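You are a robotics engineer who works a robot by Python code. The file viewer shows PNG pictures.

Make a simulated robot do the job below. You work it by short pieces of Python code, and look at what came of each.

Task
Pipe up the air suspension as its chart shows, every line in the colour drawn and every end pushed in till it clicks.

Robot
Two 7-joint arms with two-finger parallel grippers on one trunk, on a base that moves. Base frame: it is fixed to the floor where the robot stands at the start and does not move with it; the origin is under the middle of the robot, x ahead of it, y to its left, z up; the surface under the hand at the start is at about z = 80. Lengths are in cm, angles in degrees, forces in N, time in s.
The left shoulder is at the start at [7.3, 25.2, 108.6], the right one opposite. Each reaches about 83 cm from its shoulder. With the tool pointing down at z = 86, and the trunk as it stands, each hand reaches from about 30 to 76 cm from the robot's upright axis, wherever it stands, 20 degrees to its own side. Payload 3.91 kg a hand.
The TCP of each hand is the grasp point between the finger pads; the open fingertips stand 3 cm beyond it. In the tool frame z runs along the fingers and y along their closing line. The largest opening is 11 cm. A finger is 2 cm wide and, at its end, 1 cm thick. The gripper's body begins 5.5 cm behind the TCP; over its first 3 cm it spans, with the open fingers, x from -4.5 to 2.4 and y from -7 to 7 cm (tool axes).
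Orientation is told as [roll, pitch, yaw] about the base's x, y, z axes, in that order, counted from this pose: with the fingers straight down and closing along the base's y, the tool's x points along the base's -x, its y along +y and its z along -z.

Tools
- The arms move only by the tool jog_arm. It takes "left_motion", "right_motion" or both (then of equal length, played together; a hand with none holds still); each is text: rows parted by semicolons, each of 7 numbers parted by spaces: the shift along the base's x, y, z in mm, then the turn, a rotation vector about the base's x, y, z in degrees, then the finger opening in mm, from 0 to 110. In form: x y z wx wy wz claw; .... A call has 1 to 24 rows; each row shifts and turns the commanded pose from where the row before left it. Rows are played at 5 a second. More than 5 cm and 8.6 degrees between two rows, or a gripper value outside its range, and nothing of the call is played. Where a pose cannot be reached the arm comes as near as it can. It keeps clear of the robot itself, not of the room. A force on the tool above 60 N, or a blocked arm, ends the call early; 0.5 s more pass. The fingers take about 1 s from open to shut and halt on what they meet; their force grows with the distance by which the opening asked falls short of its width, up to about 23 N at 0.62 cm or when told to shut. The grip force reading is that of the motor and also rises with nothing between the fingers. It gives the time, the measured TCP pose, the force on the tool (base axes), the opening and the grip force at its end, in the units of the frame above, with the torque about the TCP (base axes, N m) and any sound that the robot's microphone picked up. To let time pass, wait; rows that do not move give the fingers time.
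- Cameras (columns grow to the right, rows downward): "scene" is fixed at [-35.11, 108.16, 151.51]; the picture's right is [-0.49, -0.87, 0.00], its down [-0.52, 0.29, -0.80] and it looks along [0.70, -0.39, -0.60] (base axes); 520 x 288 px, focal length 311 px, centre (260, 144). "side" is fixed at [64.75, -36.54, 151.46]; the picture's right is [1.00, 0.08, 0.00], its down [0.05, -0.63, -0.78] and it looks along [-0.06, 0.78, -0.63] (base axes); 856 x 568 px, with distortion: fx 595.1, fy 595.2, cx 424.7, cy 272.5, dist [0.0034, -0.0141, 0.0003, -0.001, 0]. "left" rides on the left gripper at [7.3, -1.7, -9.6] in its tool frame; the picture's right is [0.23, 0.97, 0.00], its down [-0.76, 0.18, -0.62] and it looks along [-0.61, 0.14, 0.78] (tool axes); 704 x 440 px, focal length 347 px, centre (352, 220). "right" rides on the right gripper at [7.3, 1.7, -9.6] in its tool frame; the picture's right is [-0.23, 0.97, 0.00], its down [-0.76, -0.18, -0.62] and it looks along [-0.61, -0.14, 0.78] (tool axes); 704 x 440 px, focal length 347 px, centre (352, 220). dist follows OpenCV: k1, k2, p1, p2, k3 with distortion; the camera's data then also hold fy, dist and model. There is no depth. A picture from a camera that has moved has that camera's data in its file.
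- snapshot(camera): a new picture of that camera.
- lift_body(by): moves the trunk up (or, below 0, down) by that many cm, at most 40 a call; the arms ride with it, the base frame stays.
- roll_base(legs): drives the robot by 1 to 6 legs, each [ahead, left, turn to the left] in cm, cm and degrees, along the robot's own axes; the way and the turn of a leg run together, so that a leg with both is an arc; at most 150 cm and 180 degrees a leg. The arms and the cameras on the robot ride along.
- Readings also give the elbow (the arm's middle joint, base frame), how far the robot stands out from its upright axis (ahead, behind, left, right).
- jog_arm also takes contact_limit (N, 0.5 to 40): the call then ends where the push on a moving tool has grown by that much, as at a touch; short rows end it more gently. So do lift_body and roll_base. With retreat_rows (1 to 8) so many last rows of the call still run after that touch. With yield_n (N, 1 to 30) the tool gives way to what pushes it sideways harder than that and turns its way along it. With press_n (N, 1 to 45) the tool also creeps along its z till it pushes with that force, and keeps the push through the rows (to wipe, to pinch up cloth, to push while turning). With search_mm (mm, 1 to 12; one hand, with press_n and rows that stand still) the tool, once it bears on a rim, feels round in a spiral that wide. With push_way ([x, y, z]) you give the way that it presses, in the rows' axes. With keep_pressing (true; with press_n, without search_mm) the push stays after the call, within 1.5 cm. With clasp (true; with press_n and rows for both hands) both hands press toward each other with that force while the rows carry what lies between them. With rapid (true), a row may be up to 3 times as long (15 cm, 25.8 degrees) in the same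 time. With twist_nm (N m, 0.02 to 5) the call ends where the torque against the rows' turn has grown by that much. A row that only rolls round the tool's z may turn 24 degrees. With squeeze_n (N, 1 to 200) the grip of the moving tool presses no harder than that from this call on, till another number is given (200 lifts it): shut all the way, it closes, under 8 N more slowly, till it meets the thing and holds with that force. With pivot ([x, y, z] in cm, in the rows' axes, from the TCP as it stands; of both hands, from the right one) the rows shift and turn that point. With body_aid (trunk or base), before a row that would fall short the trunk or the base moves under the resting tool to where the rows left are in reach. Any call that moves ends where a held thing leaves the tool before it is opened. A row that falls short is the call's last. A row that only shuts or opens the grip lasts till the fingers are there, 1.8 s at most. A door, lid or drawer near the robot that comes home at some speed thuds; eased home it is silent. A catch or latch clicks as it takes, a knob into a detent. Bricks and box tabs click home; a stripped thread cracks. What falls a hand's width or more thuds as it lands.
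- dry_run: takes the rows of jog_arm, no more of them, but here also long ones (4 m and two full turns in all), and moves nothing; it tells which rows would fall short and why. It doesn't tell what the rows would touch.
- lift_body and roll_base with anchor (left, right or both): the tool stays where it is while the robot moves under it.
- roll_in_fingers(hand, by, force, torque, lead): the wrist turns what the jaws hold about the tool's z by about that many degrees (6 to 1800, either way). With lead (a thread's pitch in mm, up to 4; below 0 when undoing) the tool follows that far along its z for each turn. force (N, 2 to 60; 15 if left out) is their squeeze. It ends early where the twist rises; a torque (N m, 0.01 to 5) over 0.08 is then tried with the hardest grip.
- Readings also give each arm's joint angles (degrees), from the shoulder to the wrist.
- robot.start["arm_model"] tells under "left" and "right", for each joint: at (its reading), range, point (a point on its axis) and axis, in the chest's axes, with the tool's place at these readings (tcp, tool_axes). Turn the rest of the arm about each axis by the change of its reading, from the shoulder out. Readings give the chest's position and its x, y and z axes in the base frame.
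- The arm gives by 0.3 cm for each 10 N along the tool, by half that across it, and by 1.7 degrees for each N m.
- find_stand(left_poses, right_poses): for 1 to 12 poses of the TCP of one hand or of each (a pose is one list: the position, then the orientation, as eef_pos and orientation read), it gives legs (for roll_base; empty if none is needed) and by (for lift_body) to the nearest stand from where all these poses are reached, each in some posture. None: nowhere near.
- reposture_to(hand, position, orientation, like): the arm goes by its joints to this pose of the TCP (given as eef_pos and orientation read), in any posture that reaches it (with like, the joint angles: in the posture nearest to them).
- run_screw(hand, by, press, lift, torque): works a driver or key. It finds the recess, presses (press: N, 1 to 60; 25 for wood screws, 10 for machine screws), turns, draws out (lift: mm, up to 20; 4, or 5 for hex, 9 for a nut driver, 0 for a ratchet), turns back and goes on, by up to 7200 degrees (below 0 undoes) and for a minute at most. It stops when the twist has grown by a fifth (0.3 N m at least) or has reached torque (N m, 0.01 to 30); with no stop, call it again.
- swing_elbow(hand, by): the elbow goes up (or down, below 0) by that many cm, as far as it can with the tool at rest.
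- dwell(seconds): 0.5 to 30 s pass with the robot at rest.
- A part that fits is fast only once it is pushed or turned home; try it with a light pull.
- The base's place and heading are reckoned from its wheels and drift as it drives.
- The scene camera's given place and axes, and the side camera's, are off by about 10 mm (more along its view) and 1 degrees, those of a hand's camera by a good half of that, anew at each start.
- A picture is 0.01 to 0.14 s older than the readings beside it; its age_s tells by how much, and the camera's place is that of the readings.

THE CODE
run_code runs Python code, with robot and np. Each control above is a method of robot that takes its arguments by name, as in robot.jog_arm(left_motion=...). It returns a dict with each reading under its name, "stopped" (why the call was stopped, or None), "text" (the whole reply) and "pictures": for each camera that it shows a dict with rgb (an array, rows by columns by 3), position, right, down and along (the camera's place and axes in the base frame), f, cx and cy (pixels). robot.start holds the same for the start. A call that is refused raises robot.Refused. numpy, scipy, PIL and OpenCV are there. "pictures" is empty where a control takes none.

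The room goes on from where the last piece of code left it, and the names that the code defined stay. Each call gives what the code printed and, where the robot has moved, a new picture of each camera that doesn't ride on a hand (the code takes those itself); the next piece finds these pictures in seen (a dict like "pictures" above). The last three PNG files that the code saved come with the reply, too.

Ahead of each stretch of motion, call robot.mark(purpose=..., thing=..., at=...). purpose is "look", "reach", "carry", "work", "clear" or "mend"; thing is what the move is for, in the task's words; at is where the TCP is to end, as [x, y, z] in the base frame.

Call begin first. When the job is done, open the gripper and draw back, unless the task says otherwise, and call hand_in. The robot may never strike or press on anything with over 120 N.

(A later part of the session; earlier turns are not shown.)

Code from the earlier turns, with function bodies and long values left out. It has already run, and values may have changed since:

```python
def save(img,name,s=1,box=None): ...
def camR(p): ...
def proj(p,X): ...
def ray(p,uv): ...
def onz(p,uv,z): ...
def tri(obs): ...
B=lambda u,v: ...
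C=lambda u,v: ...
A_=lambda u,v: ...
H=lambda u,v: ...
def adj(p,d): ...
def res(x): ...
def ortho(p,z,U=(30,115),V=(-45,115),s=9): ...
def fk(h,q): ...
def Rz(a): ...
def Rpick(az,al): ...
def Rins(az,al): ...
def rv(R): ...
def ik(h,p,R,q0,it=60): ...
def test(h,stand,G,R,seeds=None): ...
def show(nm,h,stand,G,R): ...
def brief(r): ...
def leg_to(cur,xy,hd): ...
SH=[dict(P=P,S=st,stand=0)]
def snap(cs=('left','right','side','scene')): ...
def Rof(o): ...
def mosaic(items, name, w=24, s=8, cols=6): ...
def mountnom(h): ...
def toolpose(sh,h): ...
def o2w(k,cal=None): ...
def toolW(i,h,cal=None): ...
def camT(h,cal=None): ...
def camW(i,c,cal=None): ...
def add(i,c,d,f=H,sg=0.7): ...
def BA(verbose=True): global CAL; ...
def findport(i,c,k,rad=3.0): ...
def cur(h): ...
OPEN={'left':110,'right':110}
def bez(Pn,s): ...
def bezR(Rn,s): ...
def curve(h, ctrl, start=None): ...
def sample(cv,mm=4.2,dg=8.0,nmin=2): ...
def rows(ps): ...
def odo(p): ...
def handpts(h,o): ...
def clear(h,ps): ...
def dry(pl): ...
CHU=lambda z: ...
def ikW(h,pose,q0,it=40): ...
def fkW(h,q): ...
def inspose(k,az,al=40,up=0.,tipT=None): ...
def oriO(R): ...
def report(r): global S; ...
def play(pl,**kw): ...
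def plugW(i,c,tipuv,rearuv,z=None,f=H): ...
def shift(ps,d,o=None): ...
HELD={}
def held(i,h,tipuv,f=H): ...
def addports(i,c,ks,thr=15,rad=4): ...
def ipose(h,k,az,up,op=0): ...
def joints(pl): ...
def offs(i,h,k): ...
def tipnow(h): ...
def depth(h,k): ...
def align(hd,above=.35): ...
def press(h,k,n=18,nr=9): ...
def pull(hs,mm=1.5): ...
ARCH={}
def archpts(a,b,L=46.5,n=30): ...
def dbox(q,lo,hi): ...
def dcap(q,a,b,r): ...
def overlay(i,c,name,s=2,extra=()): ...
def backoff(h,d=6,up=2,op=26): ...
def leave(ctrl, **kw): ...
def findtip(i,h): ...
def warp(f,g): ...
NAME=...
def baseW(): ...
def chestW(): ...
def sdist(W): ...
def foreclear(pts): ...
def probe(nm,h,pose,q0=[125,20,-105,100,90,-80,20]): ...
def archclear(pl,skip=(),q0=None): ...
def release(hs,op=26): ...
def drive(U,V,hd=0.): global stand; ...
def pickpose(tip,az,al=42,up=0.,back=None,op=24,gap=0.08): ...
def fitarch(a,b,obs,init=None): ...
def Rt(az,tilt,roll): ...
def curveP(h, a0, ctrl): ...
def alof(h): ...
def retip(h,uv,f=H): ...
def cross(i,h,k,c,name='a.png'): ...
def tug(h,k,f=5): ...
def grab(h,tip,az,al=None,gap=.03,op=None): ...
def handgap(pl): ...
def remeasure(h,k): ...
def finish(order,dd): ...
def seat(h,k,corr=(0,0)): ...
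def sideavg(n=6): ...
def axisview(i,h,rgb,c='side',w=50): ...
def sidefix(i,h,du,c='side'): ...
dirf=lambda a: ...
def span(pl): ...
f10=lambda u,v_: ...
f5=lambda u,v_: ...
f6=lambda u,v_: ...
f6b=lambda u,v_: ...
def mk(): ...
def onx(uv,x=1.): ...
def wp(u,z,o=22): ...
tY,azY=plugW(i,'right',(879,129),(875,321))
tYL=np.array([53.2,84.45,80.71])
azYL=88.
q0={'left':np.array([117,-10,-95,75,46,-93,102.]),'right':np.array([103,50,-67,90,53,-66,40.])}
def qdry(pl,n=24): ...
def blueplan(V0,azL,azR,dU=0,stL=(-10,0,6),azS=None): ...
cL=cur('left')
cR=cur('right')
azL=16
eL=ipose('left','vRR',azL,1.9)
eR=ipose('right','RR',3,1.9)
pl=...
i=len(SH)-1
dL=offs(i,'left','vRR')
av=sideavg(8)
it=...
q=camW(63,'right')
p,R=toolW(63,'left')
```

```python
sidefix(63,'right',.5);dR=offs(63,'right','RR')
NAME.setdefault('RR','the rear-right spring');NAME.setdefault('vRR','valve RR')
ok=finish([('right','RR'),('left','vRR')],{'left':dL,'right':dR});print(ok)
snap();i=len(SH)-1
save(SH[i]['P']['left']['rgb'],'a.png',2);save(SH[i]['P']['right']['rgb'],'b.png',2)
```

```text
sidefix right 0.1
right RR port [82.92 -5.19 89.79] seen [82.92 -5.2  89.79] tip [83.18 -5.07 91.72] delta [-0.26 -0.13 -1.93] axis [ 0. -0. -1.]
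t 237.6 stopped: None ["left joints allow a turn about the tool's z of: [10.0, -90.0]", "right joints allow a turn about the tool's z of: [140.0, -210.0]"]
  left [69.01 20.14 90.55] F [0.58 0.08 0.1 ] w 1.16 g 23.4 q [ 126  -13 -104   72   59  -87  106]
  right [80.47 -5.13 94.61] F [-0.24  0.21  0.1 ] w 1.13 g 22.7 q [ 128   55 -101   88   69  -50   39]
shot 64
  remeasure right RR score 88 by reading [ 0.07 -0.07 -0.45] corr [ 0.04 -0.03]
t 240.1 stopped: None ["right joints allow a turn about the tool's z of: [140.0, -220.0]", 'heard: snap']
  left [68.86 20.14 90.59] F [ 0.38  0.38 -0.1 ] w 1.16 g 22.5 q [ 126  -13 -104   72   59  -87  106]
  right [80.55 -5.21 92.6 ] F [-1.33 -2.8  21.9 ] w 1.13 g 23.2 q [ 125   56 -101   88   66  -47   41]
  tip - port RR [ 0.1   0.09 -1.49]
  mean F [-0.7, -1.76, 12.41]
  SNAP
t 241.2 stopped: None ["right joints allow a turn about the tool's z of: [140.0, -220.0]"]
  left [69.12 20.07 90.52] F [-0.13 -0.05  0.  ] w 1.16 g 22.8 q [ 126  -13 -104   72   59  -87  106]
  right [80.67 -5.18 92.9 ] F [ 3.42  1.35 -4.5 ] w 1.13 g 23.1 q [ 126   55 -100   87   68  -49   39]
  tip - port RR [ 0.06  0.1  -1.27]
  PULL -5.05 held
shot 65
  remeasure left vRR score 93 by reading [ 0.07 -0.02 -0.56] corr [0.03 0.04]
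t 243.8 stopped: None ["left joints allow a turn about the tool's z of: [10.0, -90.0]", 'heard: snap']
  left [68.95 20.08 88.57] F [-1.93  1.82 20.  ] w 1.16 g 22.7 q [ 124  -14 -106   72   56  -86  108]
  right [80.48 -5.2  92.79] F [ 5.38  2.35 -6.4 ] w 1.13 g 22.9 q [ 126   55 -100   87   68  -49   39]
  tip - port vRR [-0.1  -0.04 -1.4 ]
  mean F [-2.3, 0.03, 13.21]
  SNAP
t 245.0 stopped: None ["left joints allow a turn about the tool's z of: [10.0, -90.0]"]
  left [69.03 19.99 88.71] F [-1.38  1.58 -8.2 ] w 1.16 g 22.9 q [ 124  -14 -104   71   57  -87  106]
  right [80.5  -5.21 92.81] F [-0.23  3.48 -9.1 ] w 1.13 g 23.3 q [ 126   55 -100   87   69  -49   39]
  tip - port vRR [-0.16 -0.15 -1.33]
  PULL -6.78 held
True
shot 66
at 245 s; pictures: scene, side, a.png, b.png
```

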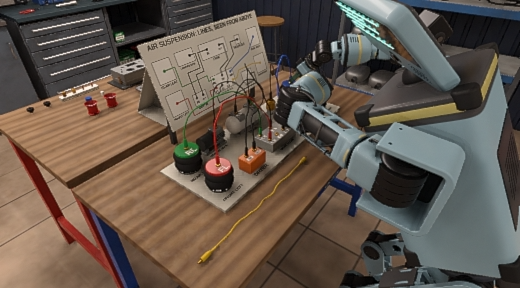

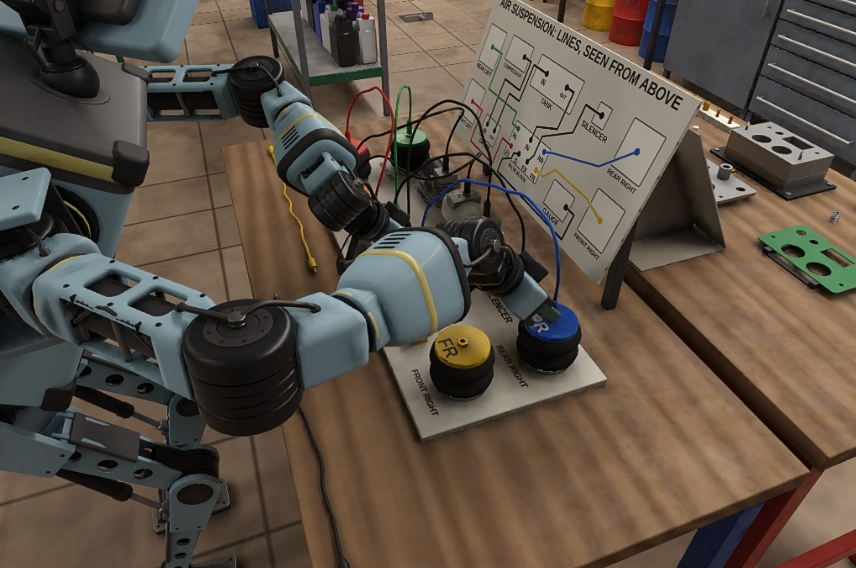

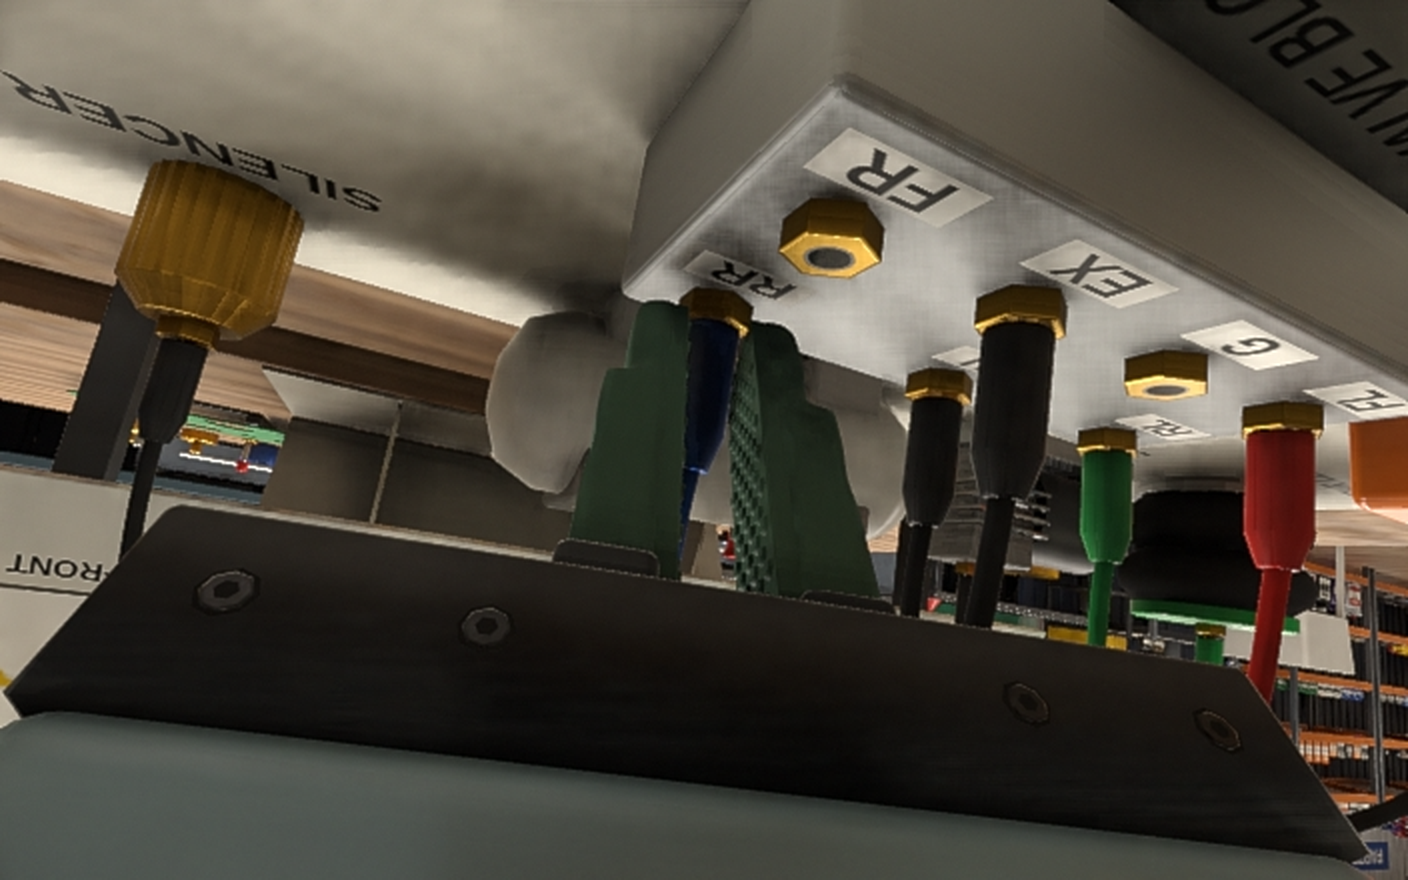

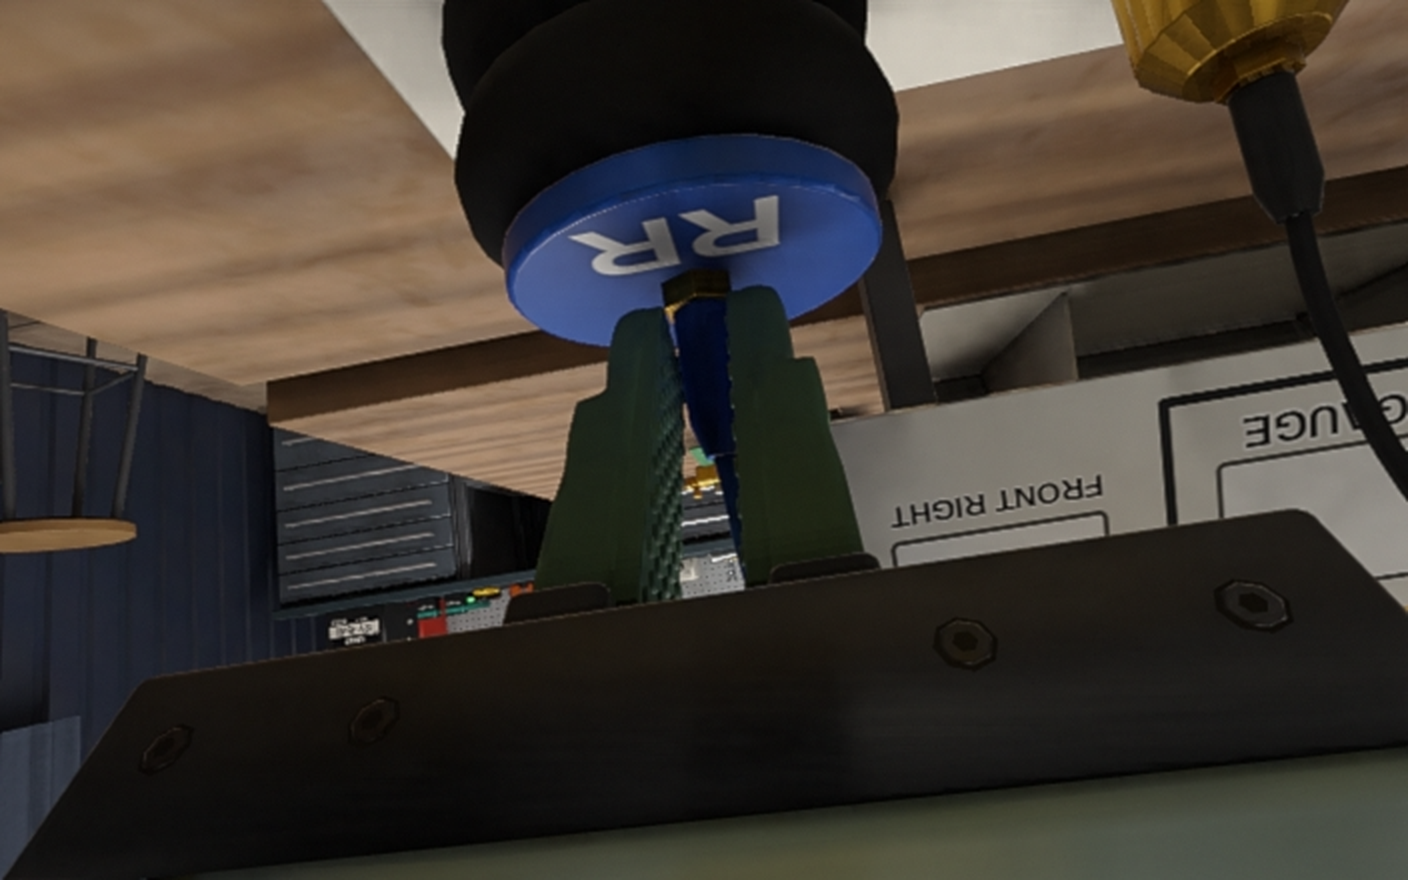

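```python
ARCH['B']=archpts('vRR','RR')
save(sideavg(4),'a.png',6,(250,135,350,285))
print(proj(camW(66,'side'),np.array([tY,tYL])))
tY=np.array([53.38,29.3,80.71]);azY=-89.6
def mkY(al=50,upR=3.5,upL=3.5):
    gR=pickpose(tY,azY,al,op=24,gap=.03);gL=pickpose(tYL,azYL,al,op=24,gap=.03);hR=shift(gR,[0,-.7,upR]);hL=shift(gL,[0,0,upL])
    bL=backoff('left',10,3)[0];bR=backoff('right',12,9)[0];T=90-al
    fL=curveP('left',(16,alof('left'),0),[(bL,(0,38,0),26),(np.array([55,30,101.]),(-10,25,20),26),(np.array([54,62,98.]),(40,20,110),26),(hL[0]+[0,-2,4],(85,T-8,175),24),(hL[0],(azYL,T,180),24)])
    fR=curveP('right',(3,alof('right'),0),[(bR,(3,40,0),26),(np.array([58,-8,104.]),(-10,25,-40),26),(np.array([53,12,98.]),(-50,22,-130),26),(hR[0]+[0,-3,4],(-85,T-6,-175),24),(hR[0],(azY,T,-180),24)])
    return sample({'left':fL,'right':fR}),gL,gR
sv=dict(OPEN);OPEN.update(left=26.,right=26.);pl,gL,gR=mkY();OPEN.update(sv)
r=dry(pl);archclear(pl);handgap(pl);print(qdry({'left':pl['left']+[gL],'right':pl['right']+[gR]}))
```

```text
[[315.82 272.18]
 [270.01 145.43]]
left 19 rows {'fing': (0.2, 'valve', 0), 'body': (5.7, 'valve', 0), 'cam': (5.8, 'gauge', 0), 'wrist': (10.6, 'FL', 19)}
right 19 rows {'fing': (0.3, 'RR', 0), 'body': (3.7, 'dryer', 19), 'cam': (3.0, 'FR', 0), 'wrist': (9.3, 'FR', 0)}
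every row is in reach
left q [ 116   76 -100  123   53 -108  -46] margin (7, 13) q2max 77 err 0.0 fore (13.1, 'FL', 19) {'A1': (3.8, 'fing', 0), 'A4': (0.2, 'body', 0), 'R': (5.4, 'fing', 6), 'B': (-0.2, 'fing', 0)}
right q [ 130  -13 -114   83  104 -106    0] margin (9, 19) q2max 68 err 0.0 fore (11.0, 'FR', 0) {'B': (-0.2, 'fing', 0)}
gap between arms [11, 11, 12, 12, 14, 15, 17, 18, 20, 21, 21, 21, 21, 21, 20, 19, 18, 16, 14, 12]
every row is in reach
at 245 s; pictures: scene, side, a.png
```

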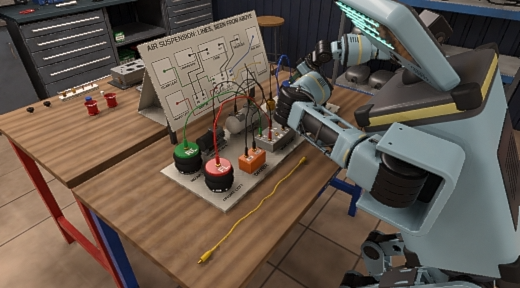

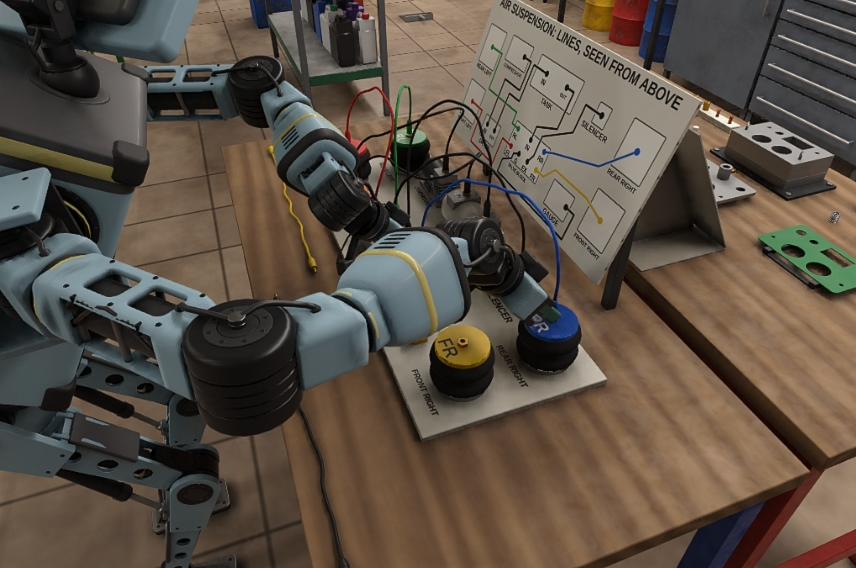

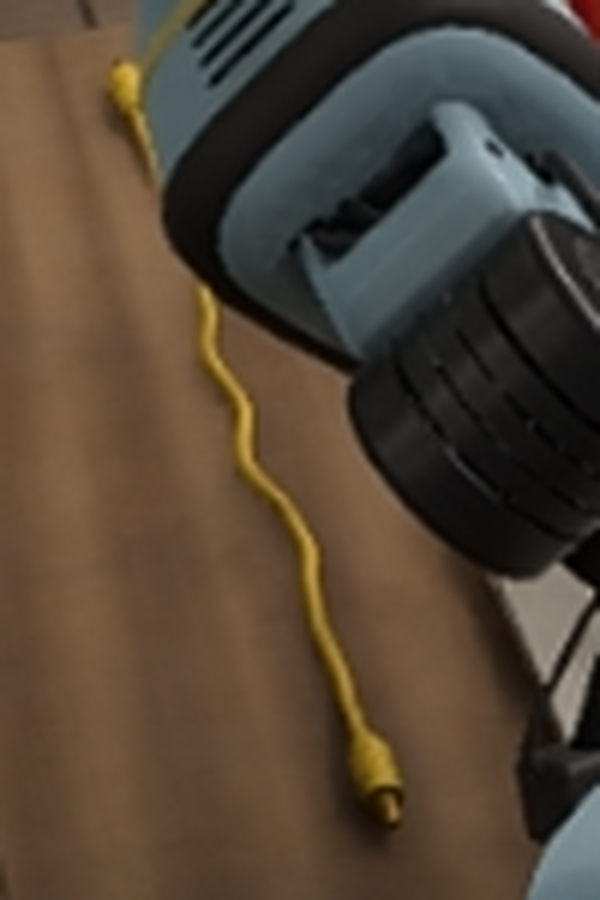

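```python
release(['left','right'])
pl,gL,gR=mkY();assert 'every row' in qdry(pl)
robot.mark(purpose='reach',thing='ends of the yellow line',at=odo(gR[0]))
r=play(pl)
snap();i=len(SH)-1
save(SH[i]['P']['left']['rgb'],'a.png',2);save(SH[i]['P']['right']['rgb'],'b.png',2)
```

```text
t 246.4 stopped: None ["left joints allow a turn about the tool's z of: [20.0, -90.0]", "right joints allow a turn about the tool's z of: [140.0, -220.0]"]
  left [69.06 19.99 88.73] F [0.07 0.41 0.5 ] w 2.54 g 0.1 q [ 123  -14 -104   71   57  -86  106]
  right [80.63 -5.18 92.99] F [ 0.29 -0.34 -0.3 ] w 2.63 g 0.1 q [ 126   55 -100   87   69  -49   38]
t 250.9 stopped: None ["left joints allow a turn about the tool's z of: [130.0, -220.0]", "right joints allow a turn about the tool's z of: [0.0, -170.0]"]
  left [53.16 80.49 86.72] F [ 0.51 -0.33  1.1 ] w 2.46 g 0.1 q [ 141   73 -128  122   58 -101  -42]
  right [53.12 32.52 86.74] F [-0.59 -0.61 -0.1 ] w 2.46 g 0.1 q [ 131  -13 -114   84  104 -105    0]
shot 67
at 251 s; pictures: scene, side, a.png, b.png
```

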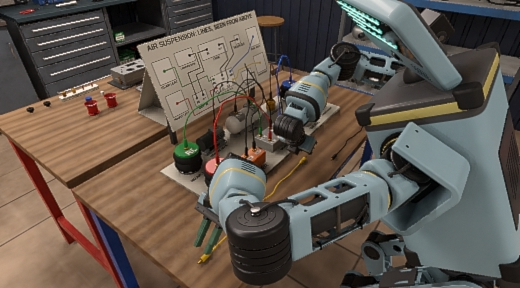

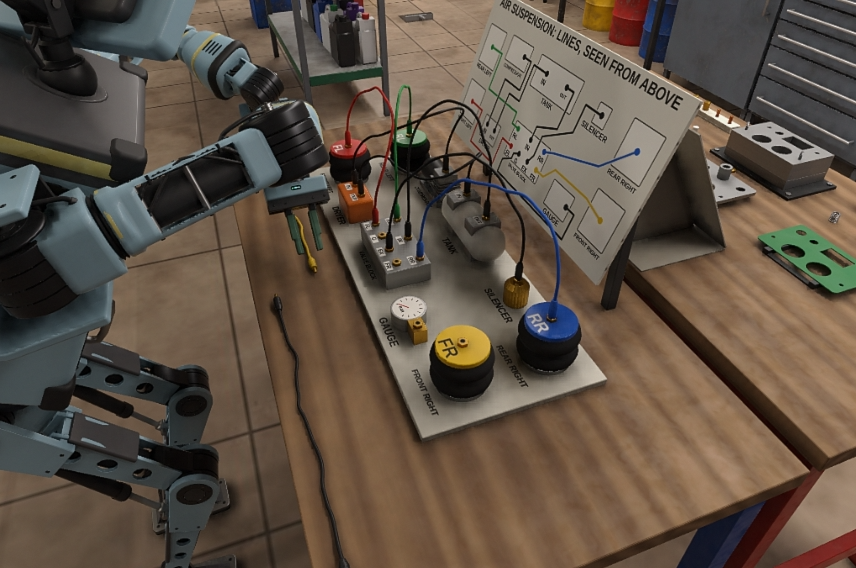

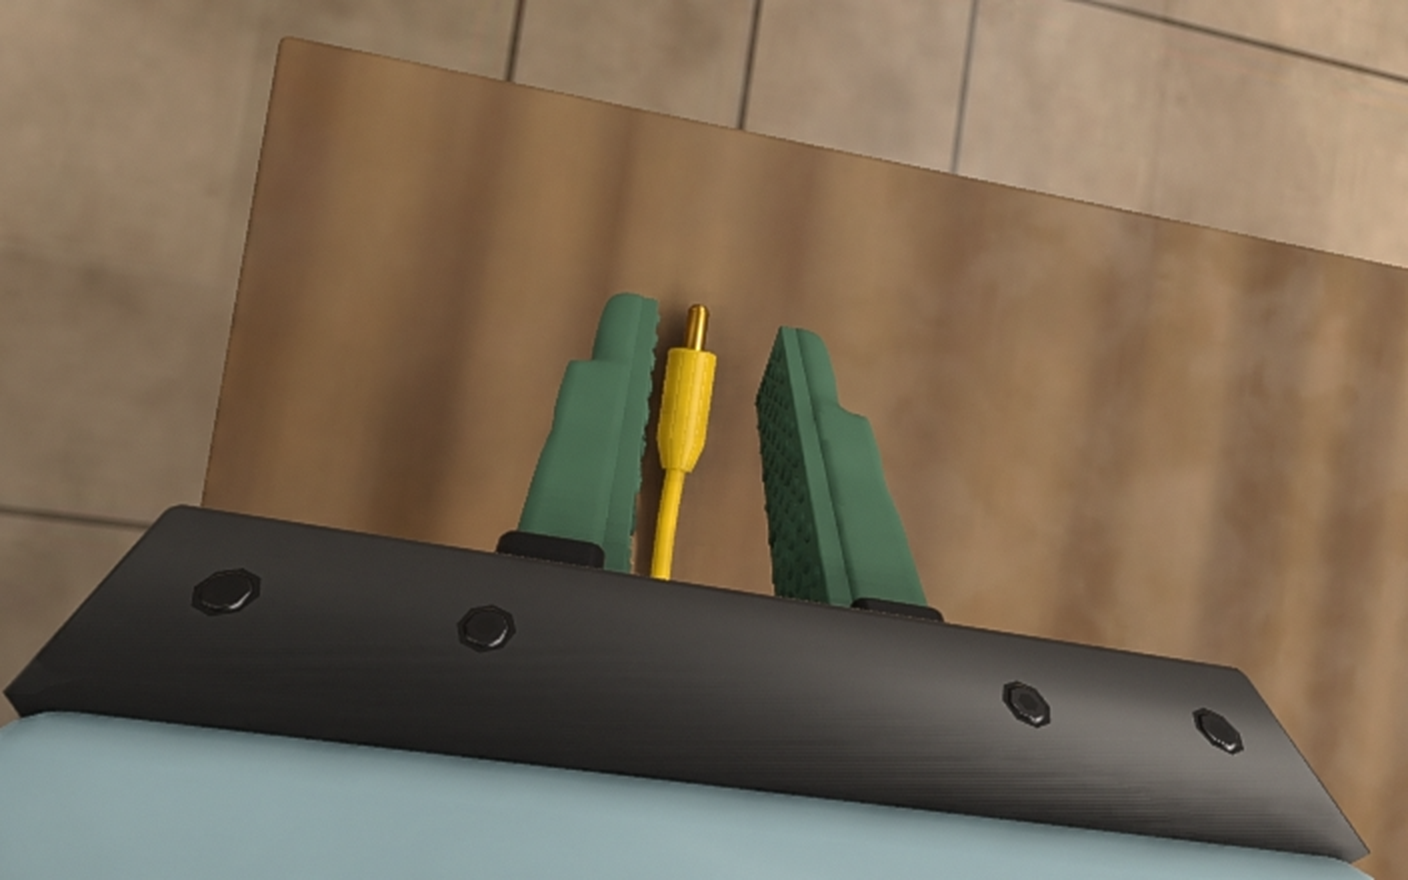

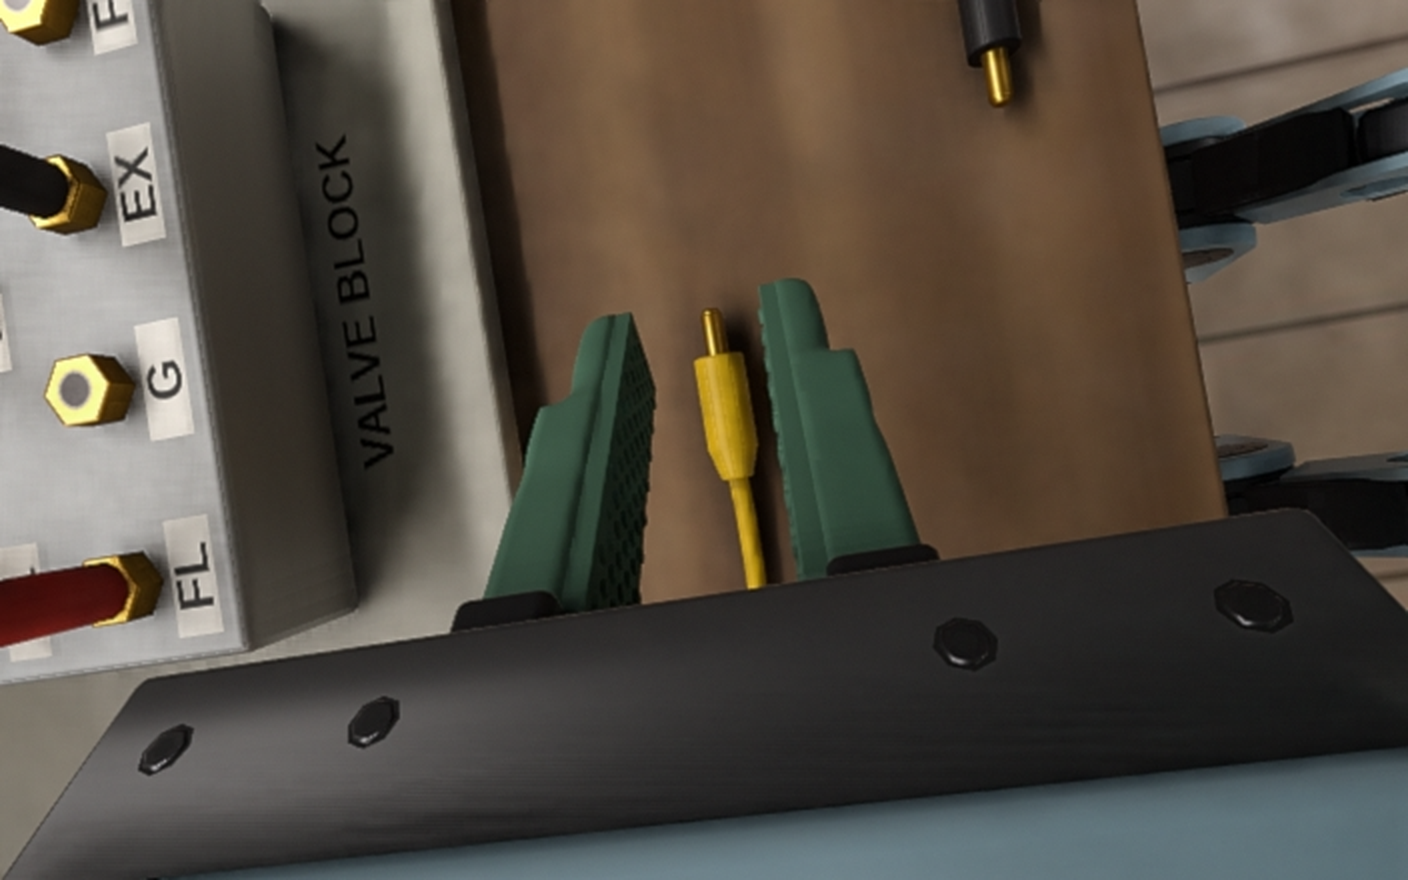

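```python
i=67
tY,azY=plugW(i,'right',(710,311),(738,478));tYL,azYL=plugW(i,'left',(700,306),(676,470))
def grab2(i,T,al,gap=.04):
    pl={};cv={};G={}
    for h,(tip,az) in T.items():
        g=pickpose(tip,az,al,op=OPEN[h],gap=gap);c=cur(h);st=(toolW(i,h)[0],c[1],c[2]);hg=st[0][2]-g[0][2];G[h]=g
        cv[h]=curve(h,[shift(g,[0,0,hg*.6]),shift(g,[0,0,hg*.25]),g],start=st)
    pl=sample(cv,mm=1.3)
    for h in pl:pl[h]+=[G[h],shift(G[h],[0,0,0],0)]
    t=qdry(pl);assert 'every row' in t,t
    return play(pl)
assert abs(azY+90)<5 and abs(azYL-88)<6
robot.mark(purpose='reach',thing='ends of the yellow line',at=odo(gR[0]))
r=grab2(i,{'left':(tYL,azYL),'right':(tY,azY)},50)
snap(['left','right','side']);i=len(SH)-1
save(SH[i]['P']['left']['rgb'],'a.png',2);save(SH[i]['P']['right']['rgb'],'b.png',2)
```

```text
plug [53.32 29.32 80.71] len 4.46 az -89.5
plug [53.19 84.25 80.71] len 4.52 az 89.9
t 252.6 stopped: None ["left joints allow a turn about the tool's z of: [140.0, -210.0]", "right joints allow a turn about the tool's z of: [0.0, -170.0]"]
  left [53.14 80.17 83.09] F [ 0.94 -0.08  0.5 ] w 1.17 g 22.9 q [ 133   71 -126  119   57  -99  -37]
  right [53.4  33.29 83.09] F [-0.15 -0.59  0.1 ] w 1.18 g 23.3 q [ 125  -14 -115   79  100 -105    0]
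shot 68
at 253 s; pictures: scene, side, a.png, b.png
```

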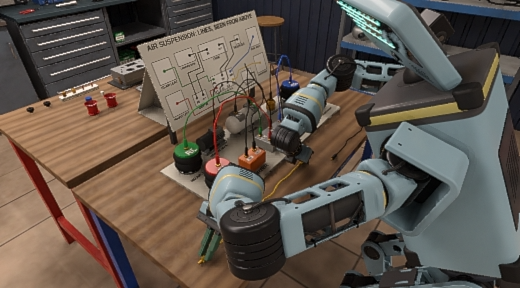

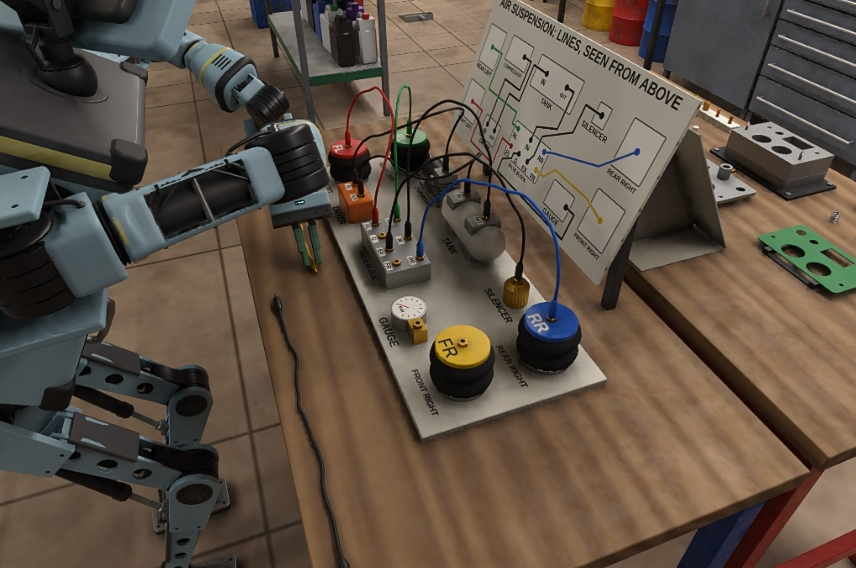

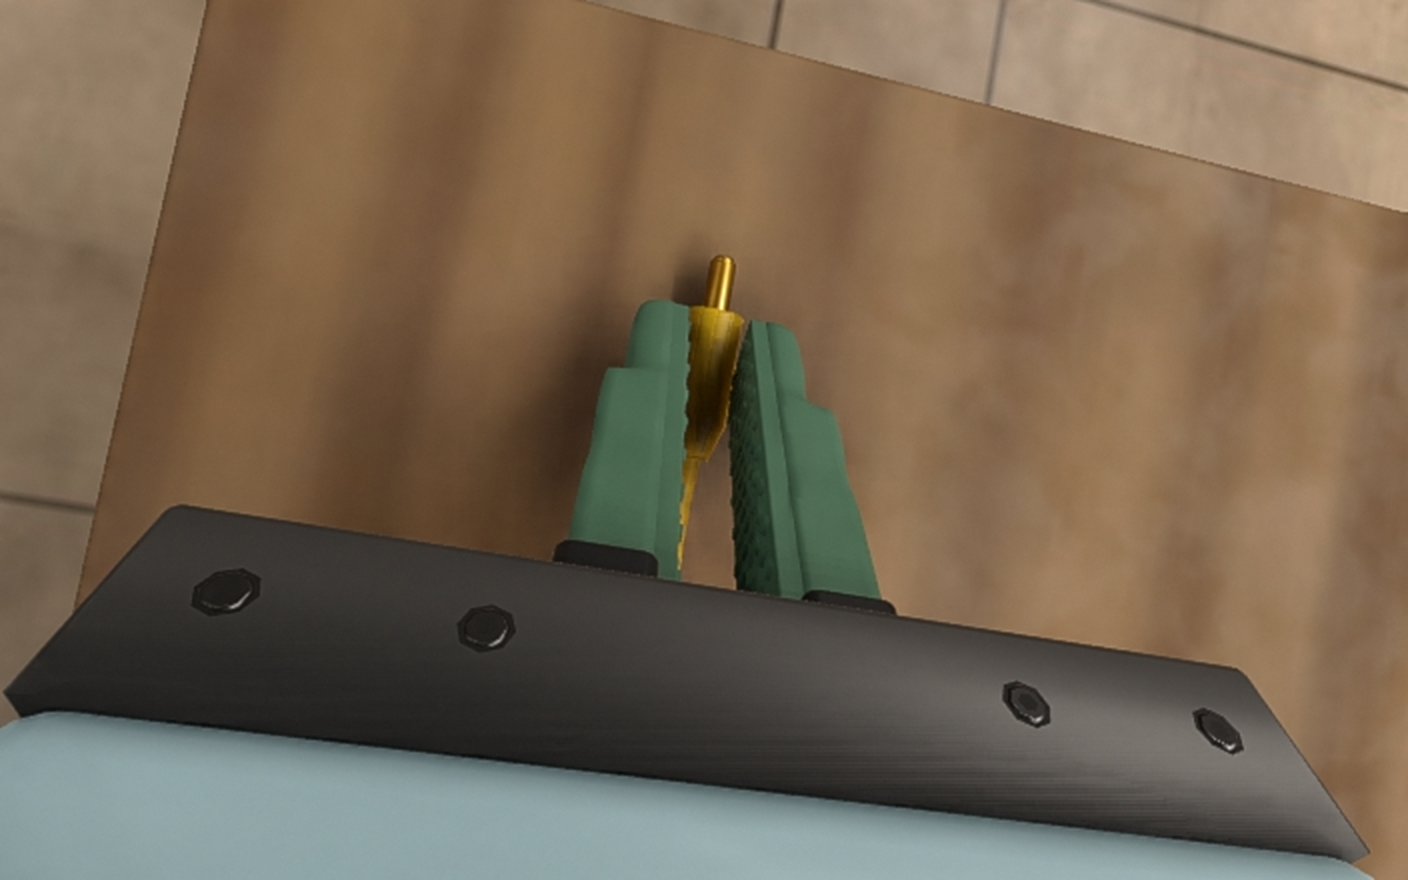

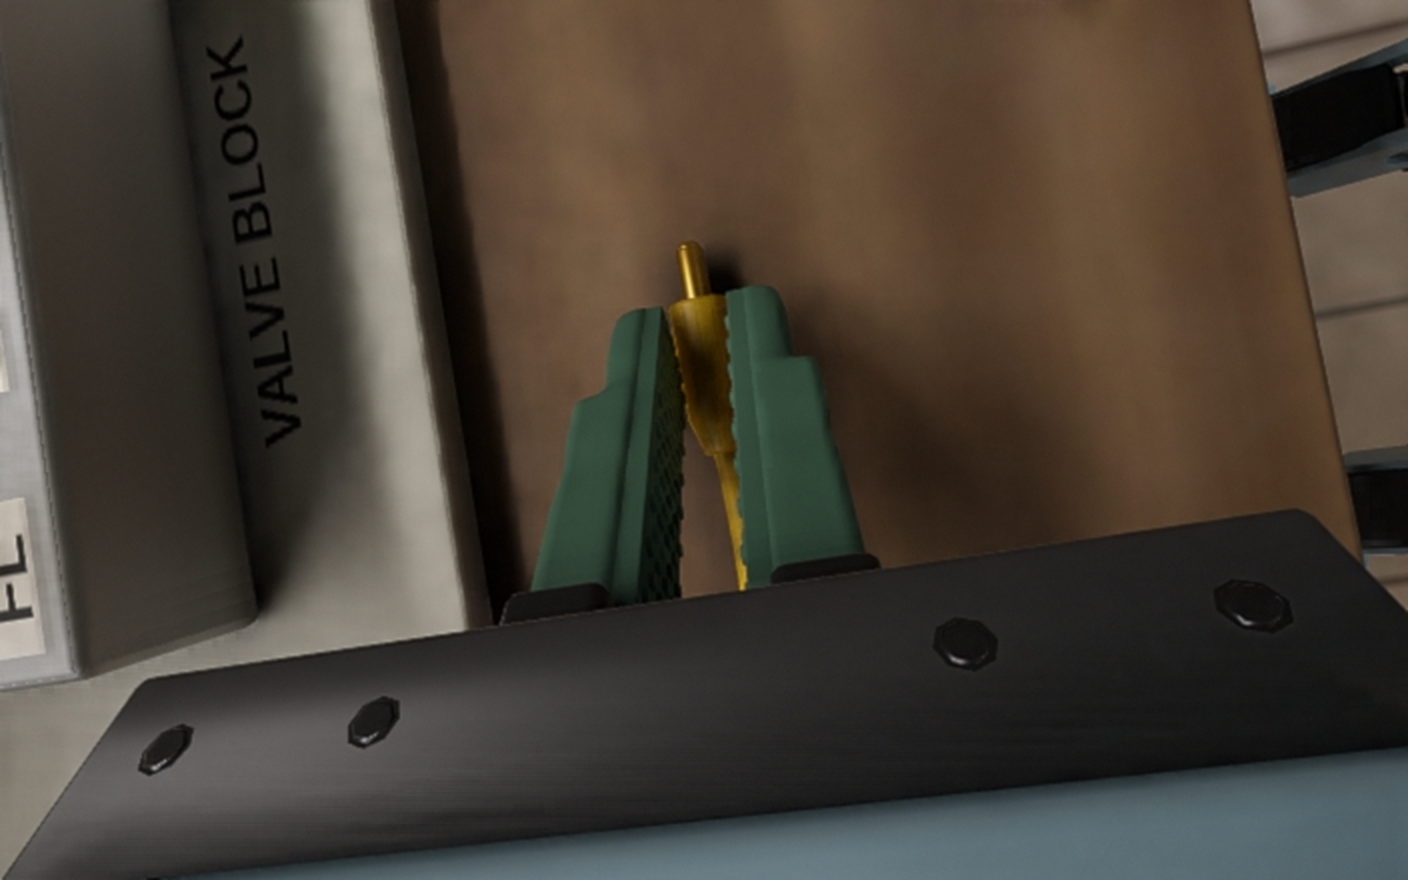

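```python
held(68,'left',(723,257));held(68,'right',(689,243))
cL=cur('left')[0];cR=cur('right')[0]
def mkYc(azL,azR):
    eL=ipose('left','vFR',azL,2.1);eR=ipose('right','FR',azR,2.1)
    fL=curveP('left',(90,40,180),[(cL+[0,-5,9],(85,30,175),0),(np.array([55,56,100.]),(35,20,105),0),(np.array([56,26,101.]),(azL-8,25,15),0),(eL[0]+[-4,0,4],(azL,alof('left')-2,0),0),(eL[0],(azL,alof('left'),0),0)])
    fR=curveP('right',(-89.5,40,-180),[(cR+[0,-5,7],(-87,32,-175),0),(np.array([53,16,99.]),(-55,22,-125),0),(np.array([58,-3,103.]),(-20,25,-25),0),(eR[0]+[-2,0,5],(azR,alof('right')-3,0),0),(eR[0],(azR,alof('right'),0),0)])
    return sample({'left':fL,'right':fR}),eL,eR
for azL,azR in((0,-10),(-5,-18)):
    pl,eL,eR=mkYc(azL,azR);r=dry(pl);archclear(pl);handgap(pl);span(pl);print(qdry({h:pl[h]+[shift(pl[h][-1],[0,0,-3.6])] for h in pl})[:200])
    archclear({h:[shift(pl[h][-1],[0,0,-3.5])] for h in pl},q0=q0);print([clear(h,[shift(pl[h][-1],[0,0,-3.5])]) for h in pl])
```

```text
held left [ 1.58 -0.07  4.41] [ 0.77 -0.01  0.64]
held right [1.53 0.01 4.45] [0.77 0.   0.64]
left 19 rows {'fing': (0.1, 'table', 0), 'body': (4.3, 'table', 0), 'cam': (9.9, 'table', 19), 'wrist': (8.0, 'FL', 0)}
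right 19 rows {'fing': (0.1, 'table', 0), 'body': (3.2, 'dryer', 0), 'cam': (10.8, 'FR', 19), 'wrist': (7.6, 'dryer', 0)}
every row is in reach
left q [ 123   -5 -100   95   42  -91  104] margin (7, 3) q2max 74 err 0.0 fore (10.4, 'FL', 0) {'A1': (5.9, 'fing', 19), 'A4': (2.1, 'fing', 19), 'R': (5.8, 'fing', 14), 'B': (3.9, 'fing', 19)}
right q [109  74 -79 127  42 -71  70] margin (9, 0) q2max 74 err 0.0 fore (10.2, 'dryer', 0) {}
gap between arms [11, 12, 13, 14, 14, 15, 15, 15, 15, 14, 14, 14, 14, 13, 12, 11, 10, 10, 9, 9]
span [46, 46, 45, 44, 42, 41, 39, 38, 36, 35, 34, 33, 32, 30, 30, 29, 28, 27, 27, 26]
every row is in reach
left q [ 116   -4 -100   94   36  -91  103] margin (19, 0) q2max 0 err 0.0 fore (13.5, 'dryer', 0) {'A1': (5.8, 'fing', 0), 'A4': (2.1, 'fing', 0), 'B': (3.8, 'fing', 0)}
right q [ 92  73 -66 127  36 -70  69] margin (17, 0) q2max 73 err 0.0 fore (15.0, 'FR', 0) {}
[{'fing': (0.2, 'valve', 0), 'body': (7.0, 'valve', 0), 'cam': (6.4, 'table', 0), 'wrist': (12.8, 'table', 0)}, {'fing': (0.2, 'FR', 0), 'body': (5.8, 'FR', 0), 'cam': (9.8, 'FR', 0), 'wrist': (12.2, 'FR', 0)}]
left 20 rows {'fing': (0.1, 'table', 0), 'body': (4.3, 'table', 0), 'cam': (9.9, 'table', 20), 'wrist': (8.0, 'FL', 0)}
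right 20 rows {'fing': (0.1, 'table', 0), 'body': (3.2, 'dryer', 0), 'cam': (10.8, 'FR', 20), 'wrist': (7.6, 'dryer', 0)}
every row is in reach
left q [121  -2 -98  98  40 -88 100] margin (7, 3) q2max 74 err 0.0 fore (10.4, 'FL', 0) {'A1': (5.9, 'fing', 20), 'A4': (2.1, 'fing', 20), 'R': (5.9, 'fing', 14), 'B': (3.9, 'fing', 20)}
right q [112  70 -81 127  39 -80  78] margin (9, 0) q2max 71 err 0.0 fore (10.2, 'dryer', 0) {}
gap between arms [11, 12, 13, 14, 14, 15, 15, 15, 15, 15, 14, 14, 14, 14, 13, 12, 11, 10, 10, 9, 9]
span [46, 46, 45, 44, 42, 41, 40, 38, 37, 35, 34, 33, 32, 31, 30, 29, 28, 28, 27, 27, 26]
every row is in reach
left q [ 116   -2 -100   97   35  -88  100] margin (21, 0) q2max 0 err 0.0 fore (13.1, 'dryer', 0) {'A1': (5.8, 'fing', 0), 'A4': (2.1, 'fing', 0), 'B': (3.8, 'fing', 0)}
right q [ 94  69 -67 127  33 -80  77] margin (17, 0) q2max 69 err 0.0 fore (14.5, 'FR', 0) {}
[{'fing': (0.2, 'valve', 0), 'body': (6.5, 'valve', 0), 'cam': (6.4, 'table', 0), 'wrist': (12.8, 'table', 0)}, {'fing': (0.2, 'FR', 0), 'body': (5.8, 'FR', 0), 'cam': (9.0, 'gauge', 0), 'wrist': (12.2, 'FR', 0)}]
at 253 s; pictures: scene, side
```

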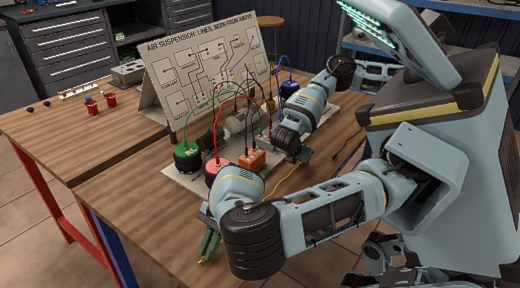

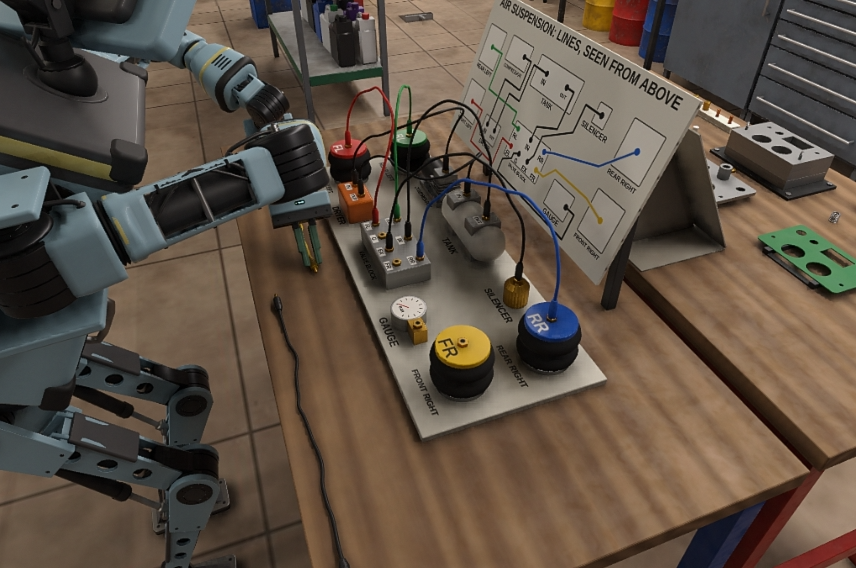

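```python
azL,azR=-4,-15
eL=ipose('left','vFR',azL,2.1);eR=ipose('right','FR',azR,2.1)
fL=curveP('left',(90,40,180),[(cL+[0,-7,9],(85,30,175),0),(np.array([55,55,100.]),(35,20,105),0),(np.array([56,25,101.]),(azL-8,25,15),0),(eL[0]+[-4,0,4],(azL,alof('left')-2,0),0),(eL[0],(azL,alof('left'),0),0)])
fR=curveP('right',(-89.5,40,-180),[(cR+[0,-4.5,7],(-87,32,-175),0),(np.array([53,16,99.]),(-55,22,-125),0),(np.array([58,-3,103.]),(-20,25,-25),0),(eR[0]+[-2,0,5],(azR,alof('right')-3,0),0),(eR[0],(azR,alof('right'),0),0)])
pl=sample({'left':fL,'right':fR});t=qdry(pl);assert 'every row' in t,t;span(pl)
robot.mark(purpose='carry',thing='yellow line to valve FR and the front-right spring',at=odo(eL[0]))
r=play(pl);snap();i=len(SH)-1
save(SH[i]['P']['left']['rgb'],'a.png',2);save(SH[i]['P']['right']['rgb'],'b.png',2)
addports(i,'left',['vFR','vG']);addports(i,'right',['FR']);BA(False)
dL=offs(i,'left','vFR');dR=offs(i,'right','FR')
av=sideavg(8);it=[]
for h,k in (('left','vFR'),('right','FR')):
    lab,_,c,m=cross(i,h,k,'side');it.append((lab,av,c-[0,6],m+axisview(i,h,av)[3][1:4]))
mosaic(it,'c.png',w=56,s=12,cols=2)
```

```text
span [46, 45, 44, 43, 41, 40, 38, 37, 36, 34, 33, 32, 31, 30, 29, 29, 28, 27, 27, 26, 26]
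t 257.1 stopped: None ["left joints allow a turn about the tool's z of: [90.0, -120.0]", "right joints allow a turn about the tool's z of: [90.0, -260.0]"]
  left [64.38 21.1  91.97] F [ 0.94 -0.08  0.2 ] w 1.17 g 22.9 q [ 126   -3 -102   98   43  -87  104]
  right [66.1  -4.53 95.77] F [ 0.52 -0.55 -0.3 ] w 1.18 g 23.0 q [ 138   71 -110  127   42  -70   82]
shot 69
69 left vFR score 94 off [ 1.1 -1.6]
69 left vG score 88 off [ 2.3 -1. ]
69 right FR score 107 off [-3.6  0.5]
left vFR port [66.82 20.69 85.84] seen [66.81 20.69 85.84] tip [66.8  20.86 87.89] delta [ 0.   -0.17 -2.05] axis [ 0.   -0.01 -1.  ]
right FR port [68.5  -5.23 89.83] seen [68.49 -5.24 89.83] tip [68.54 -5.15 91.84] delta [-0.05 -0.1  -2.02] axis [ 0.  0. -1.]
at 257 s; pictures: scene, side, a.png, b.png, c.png
```

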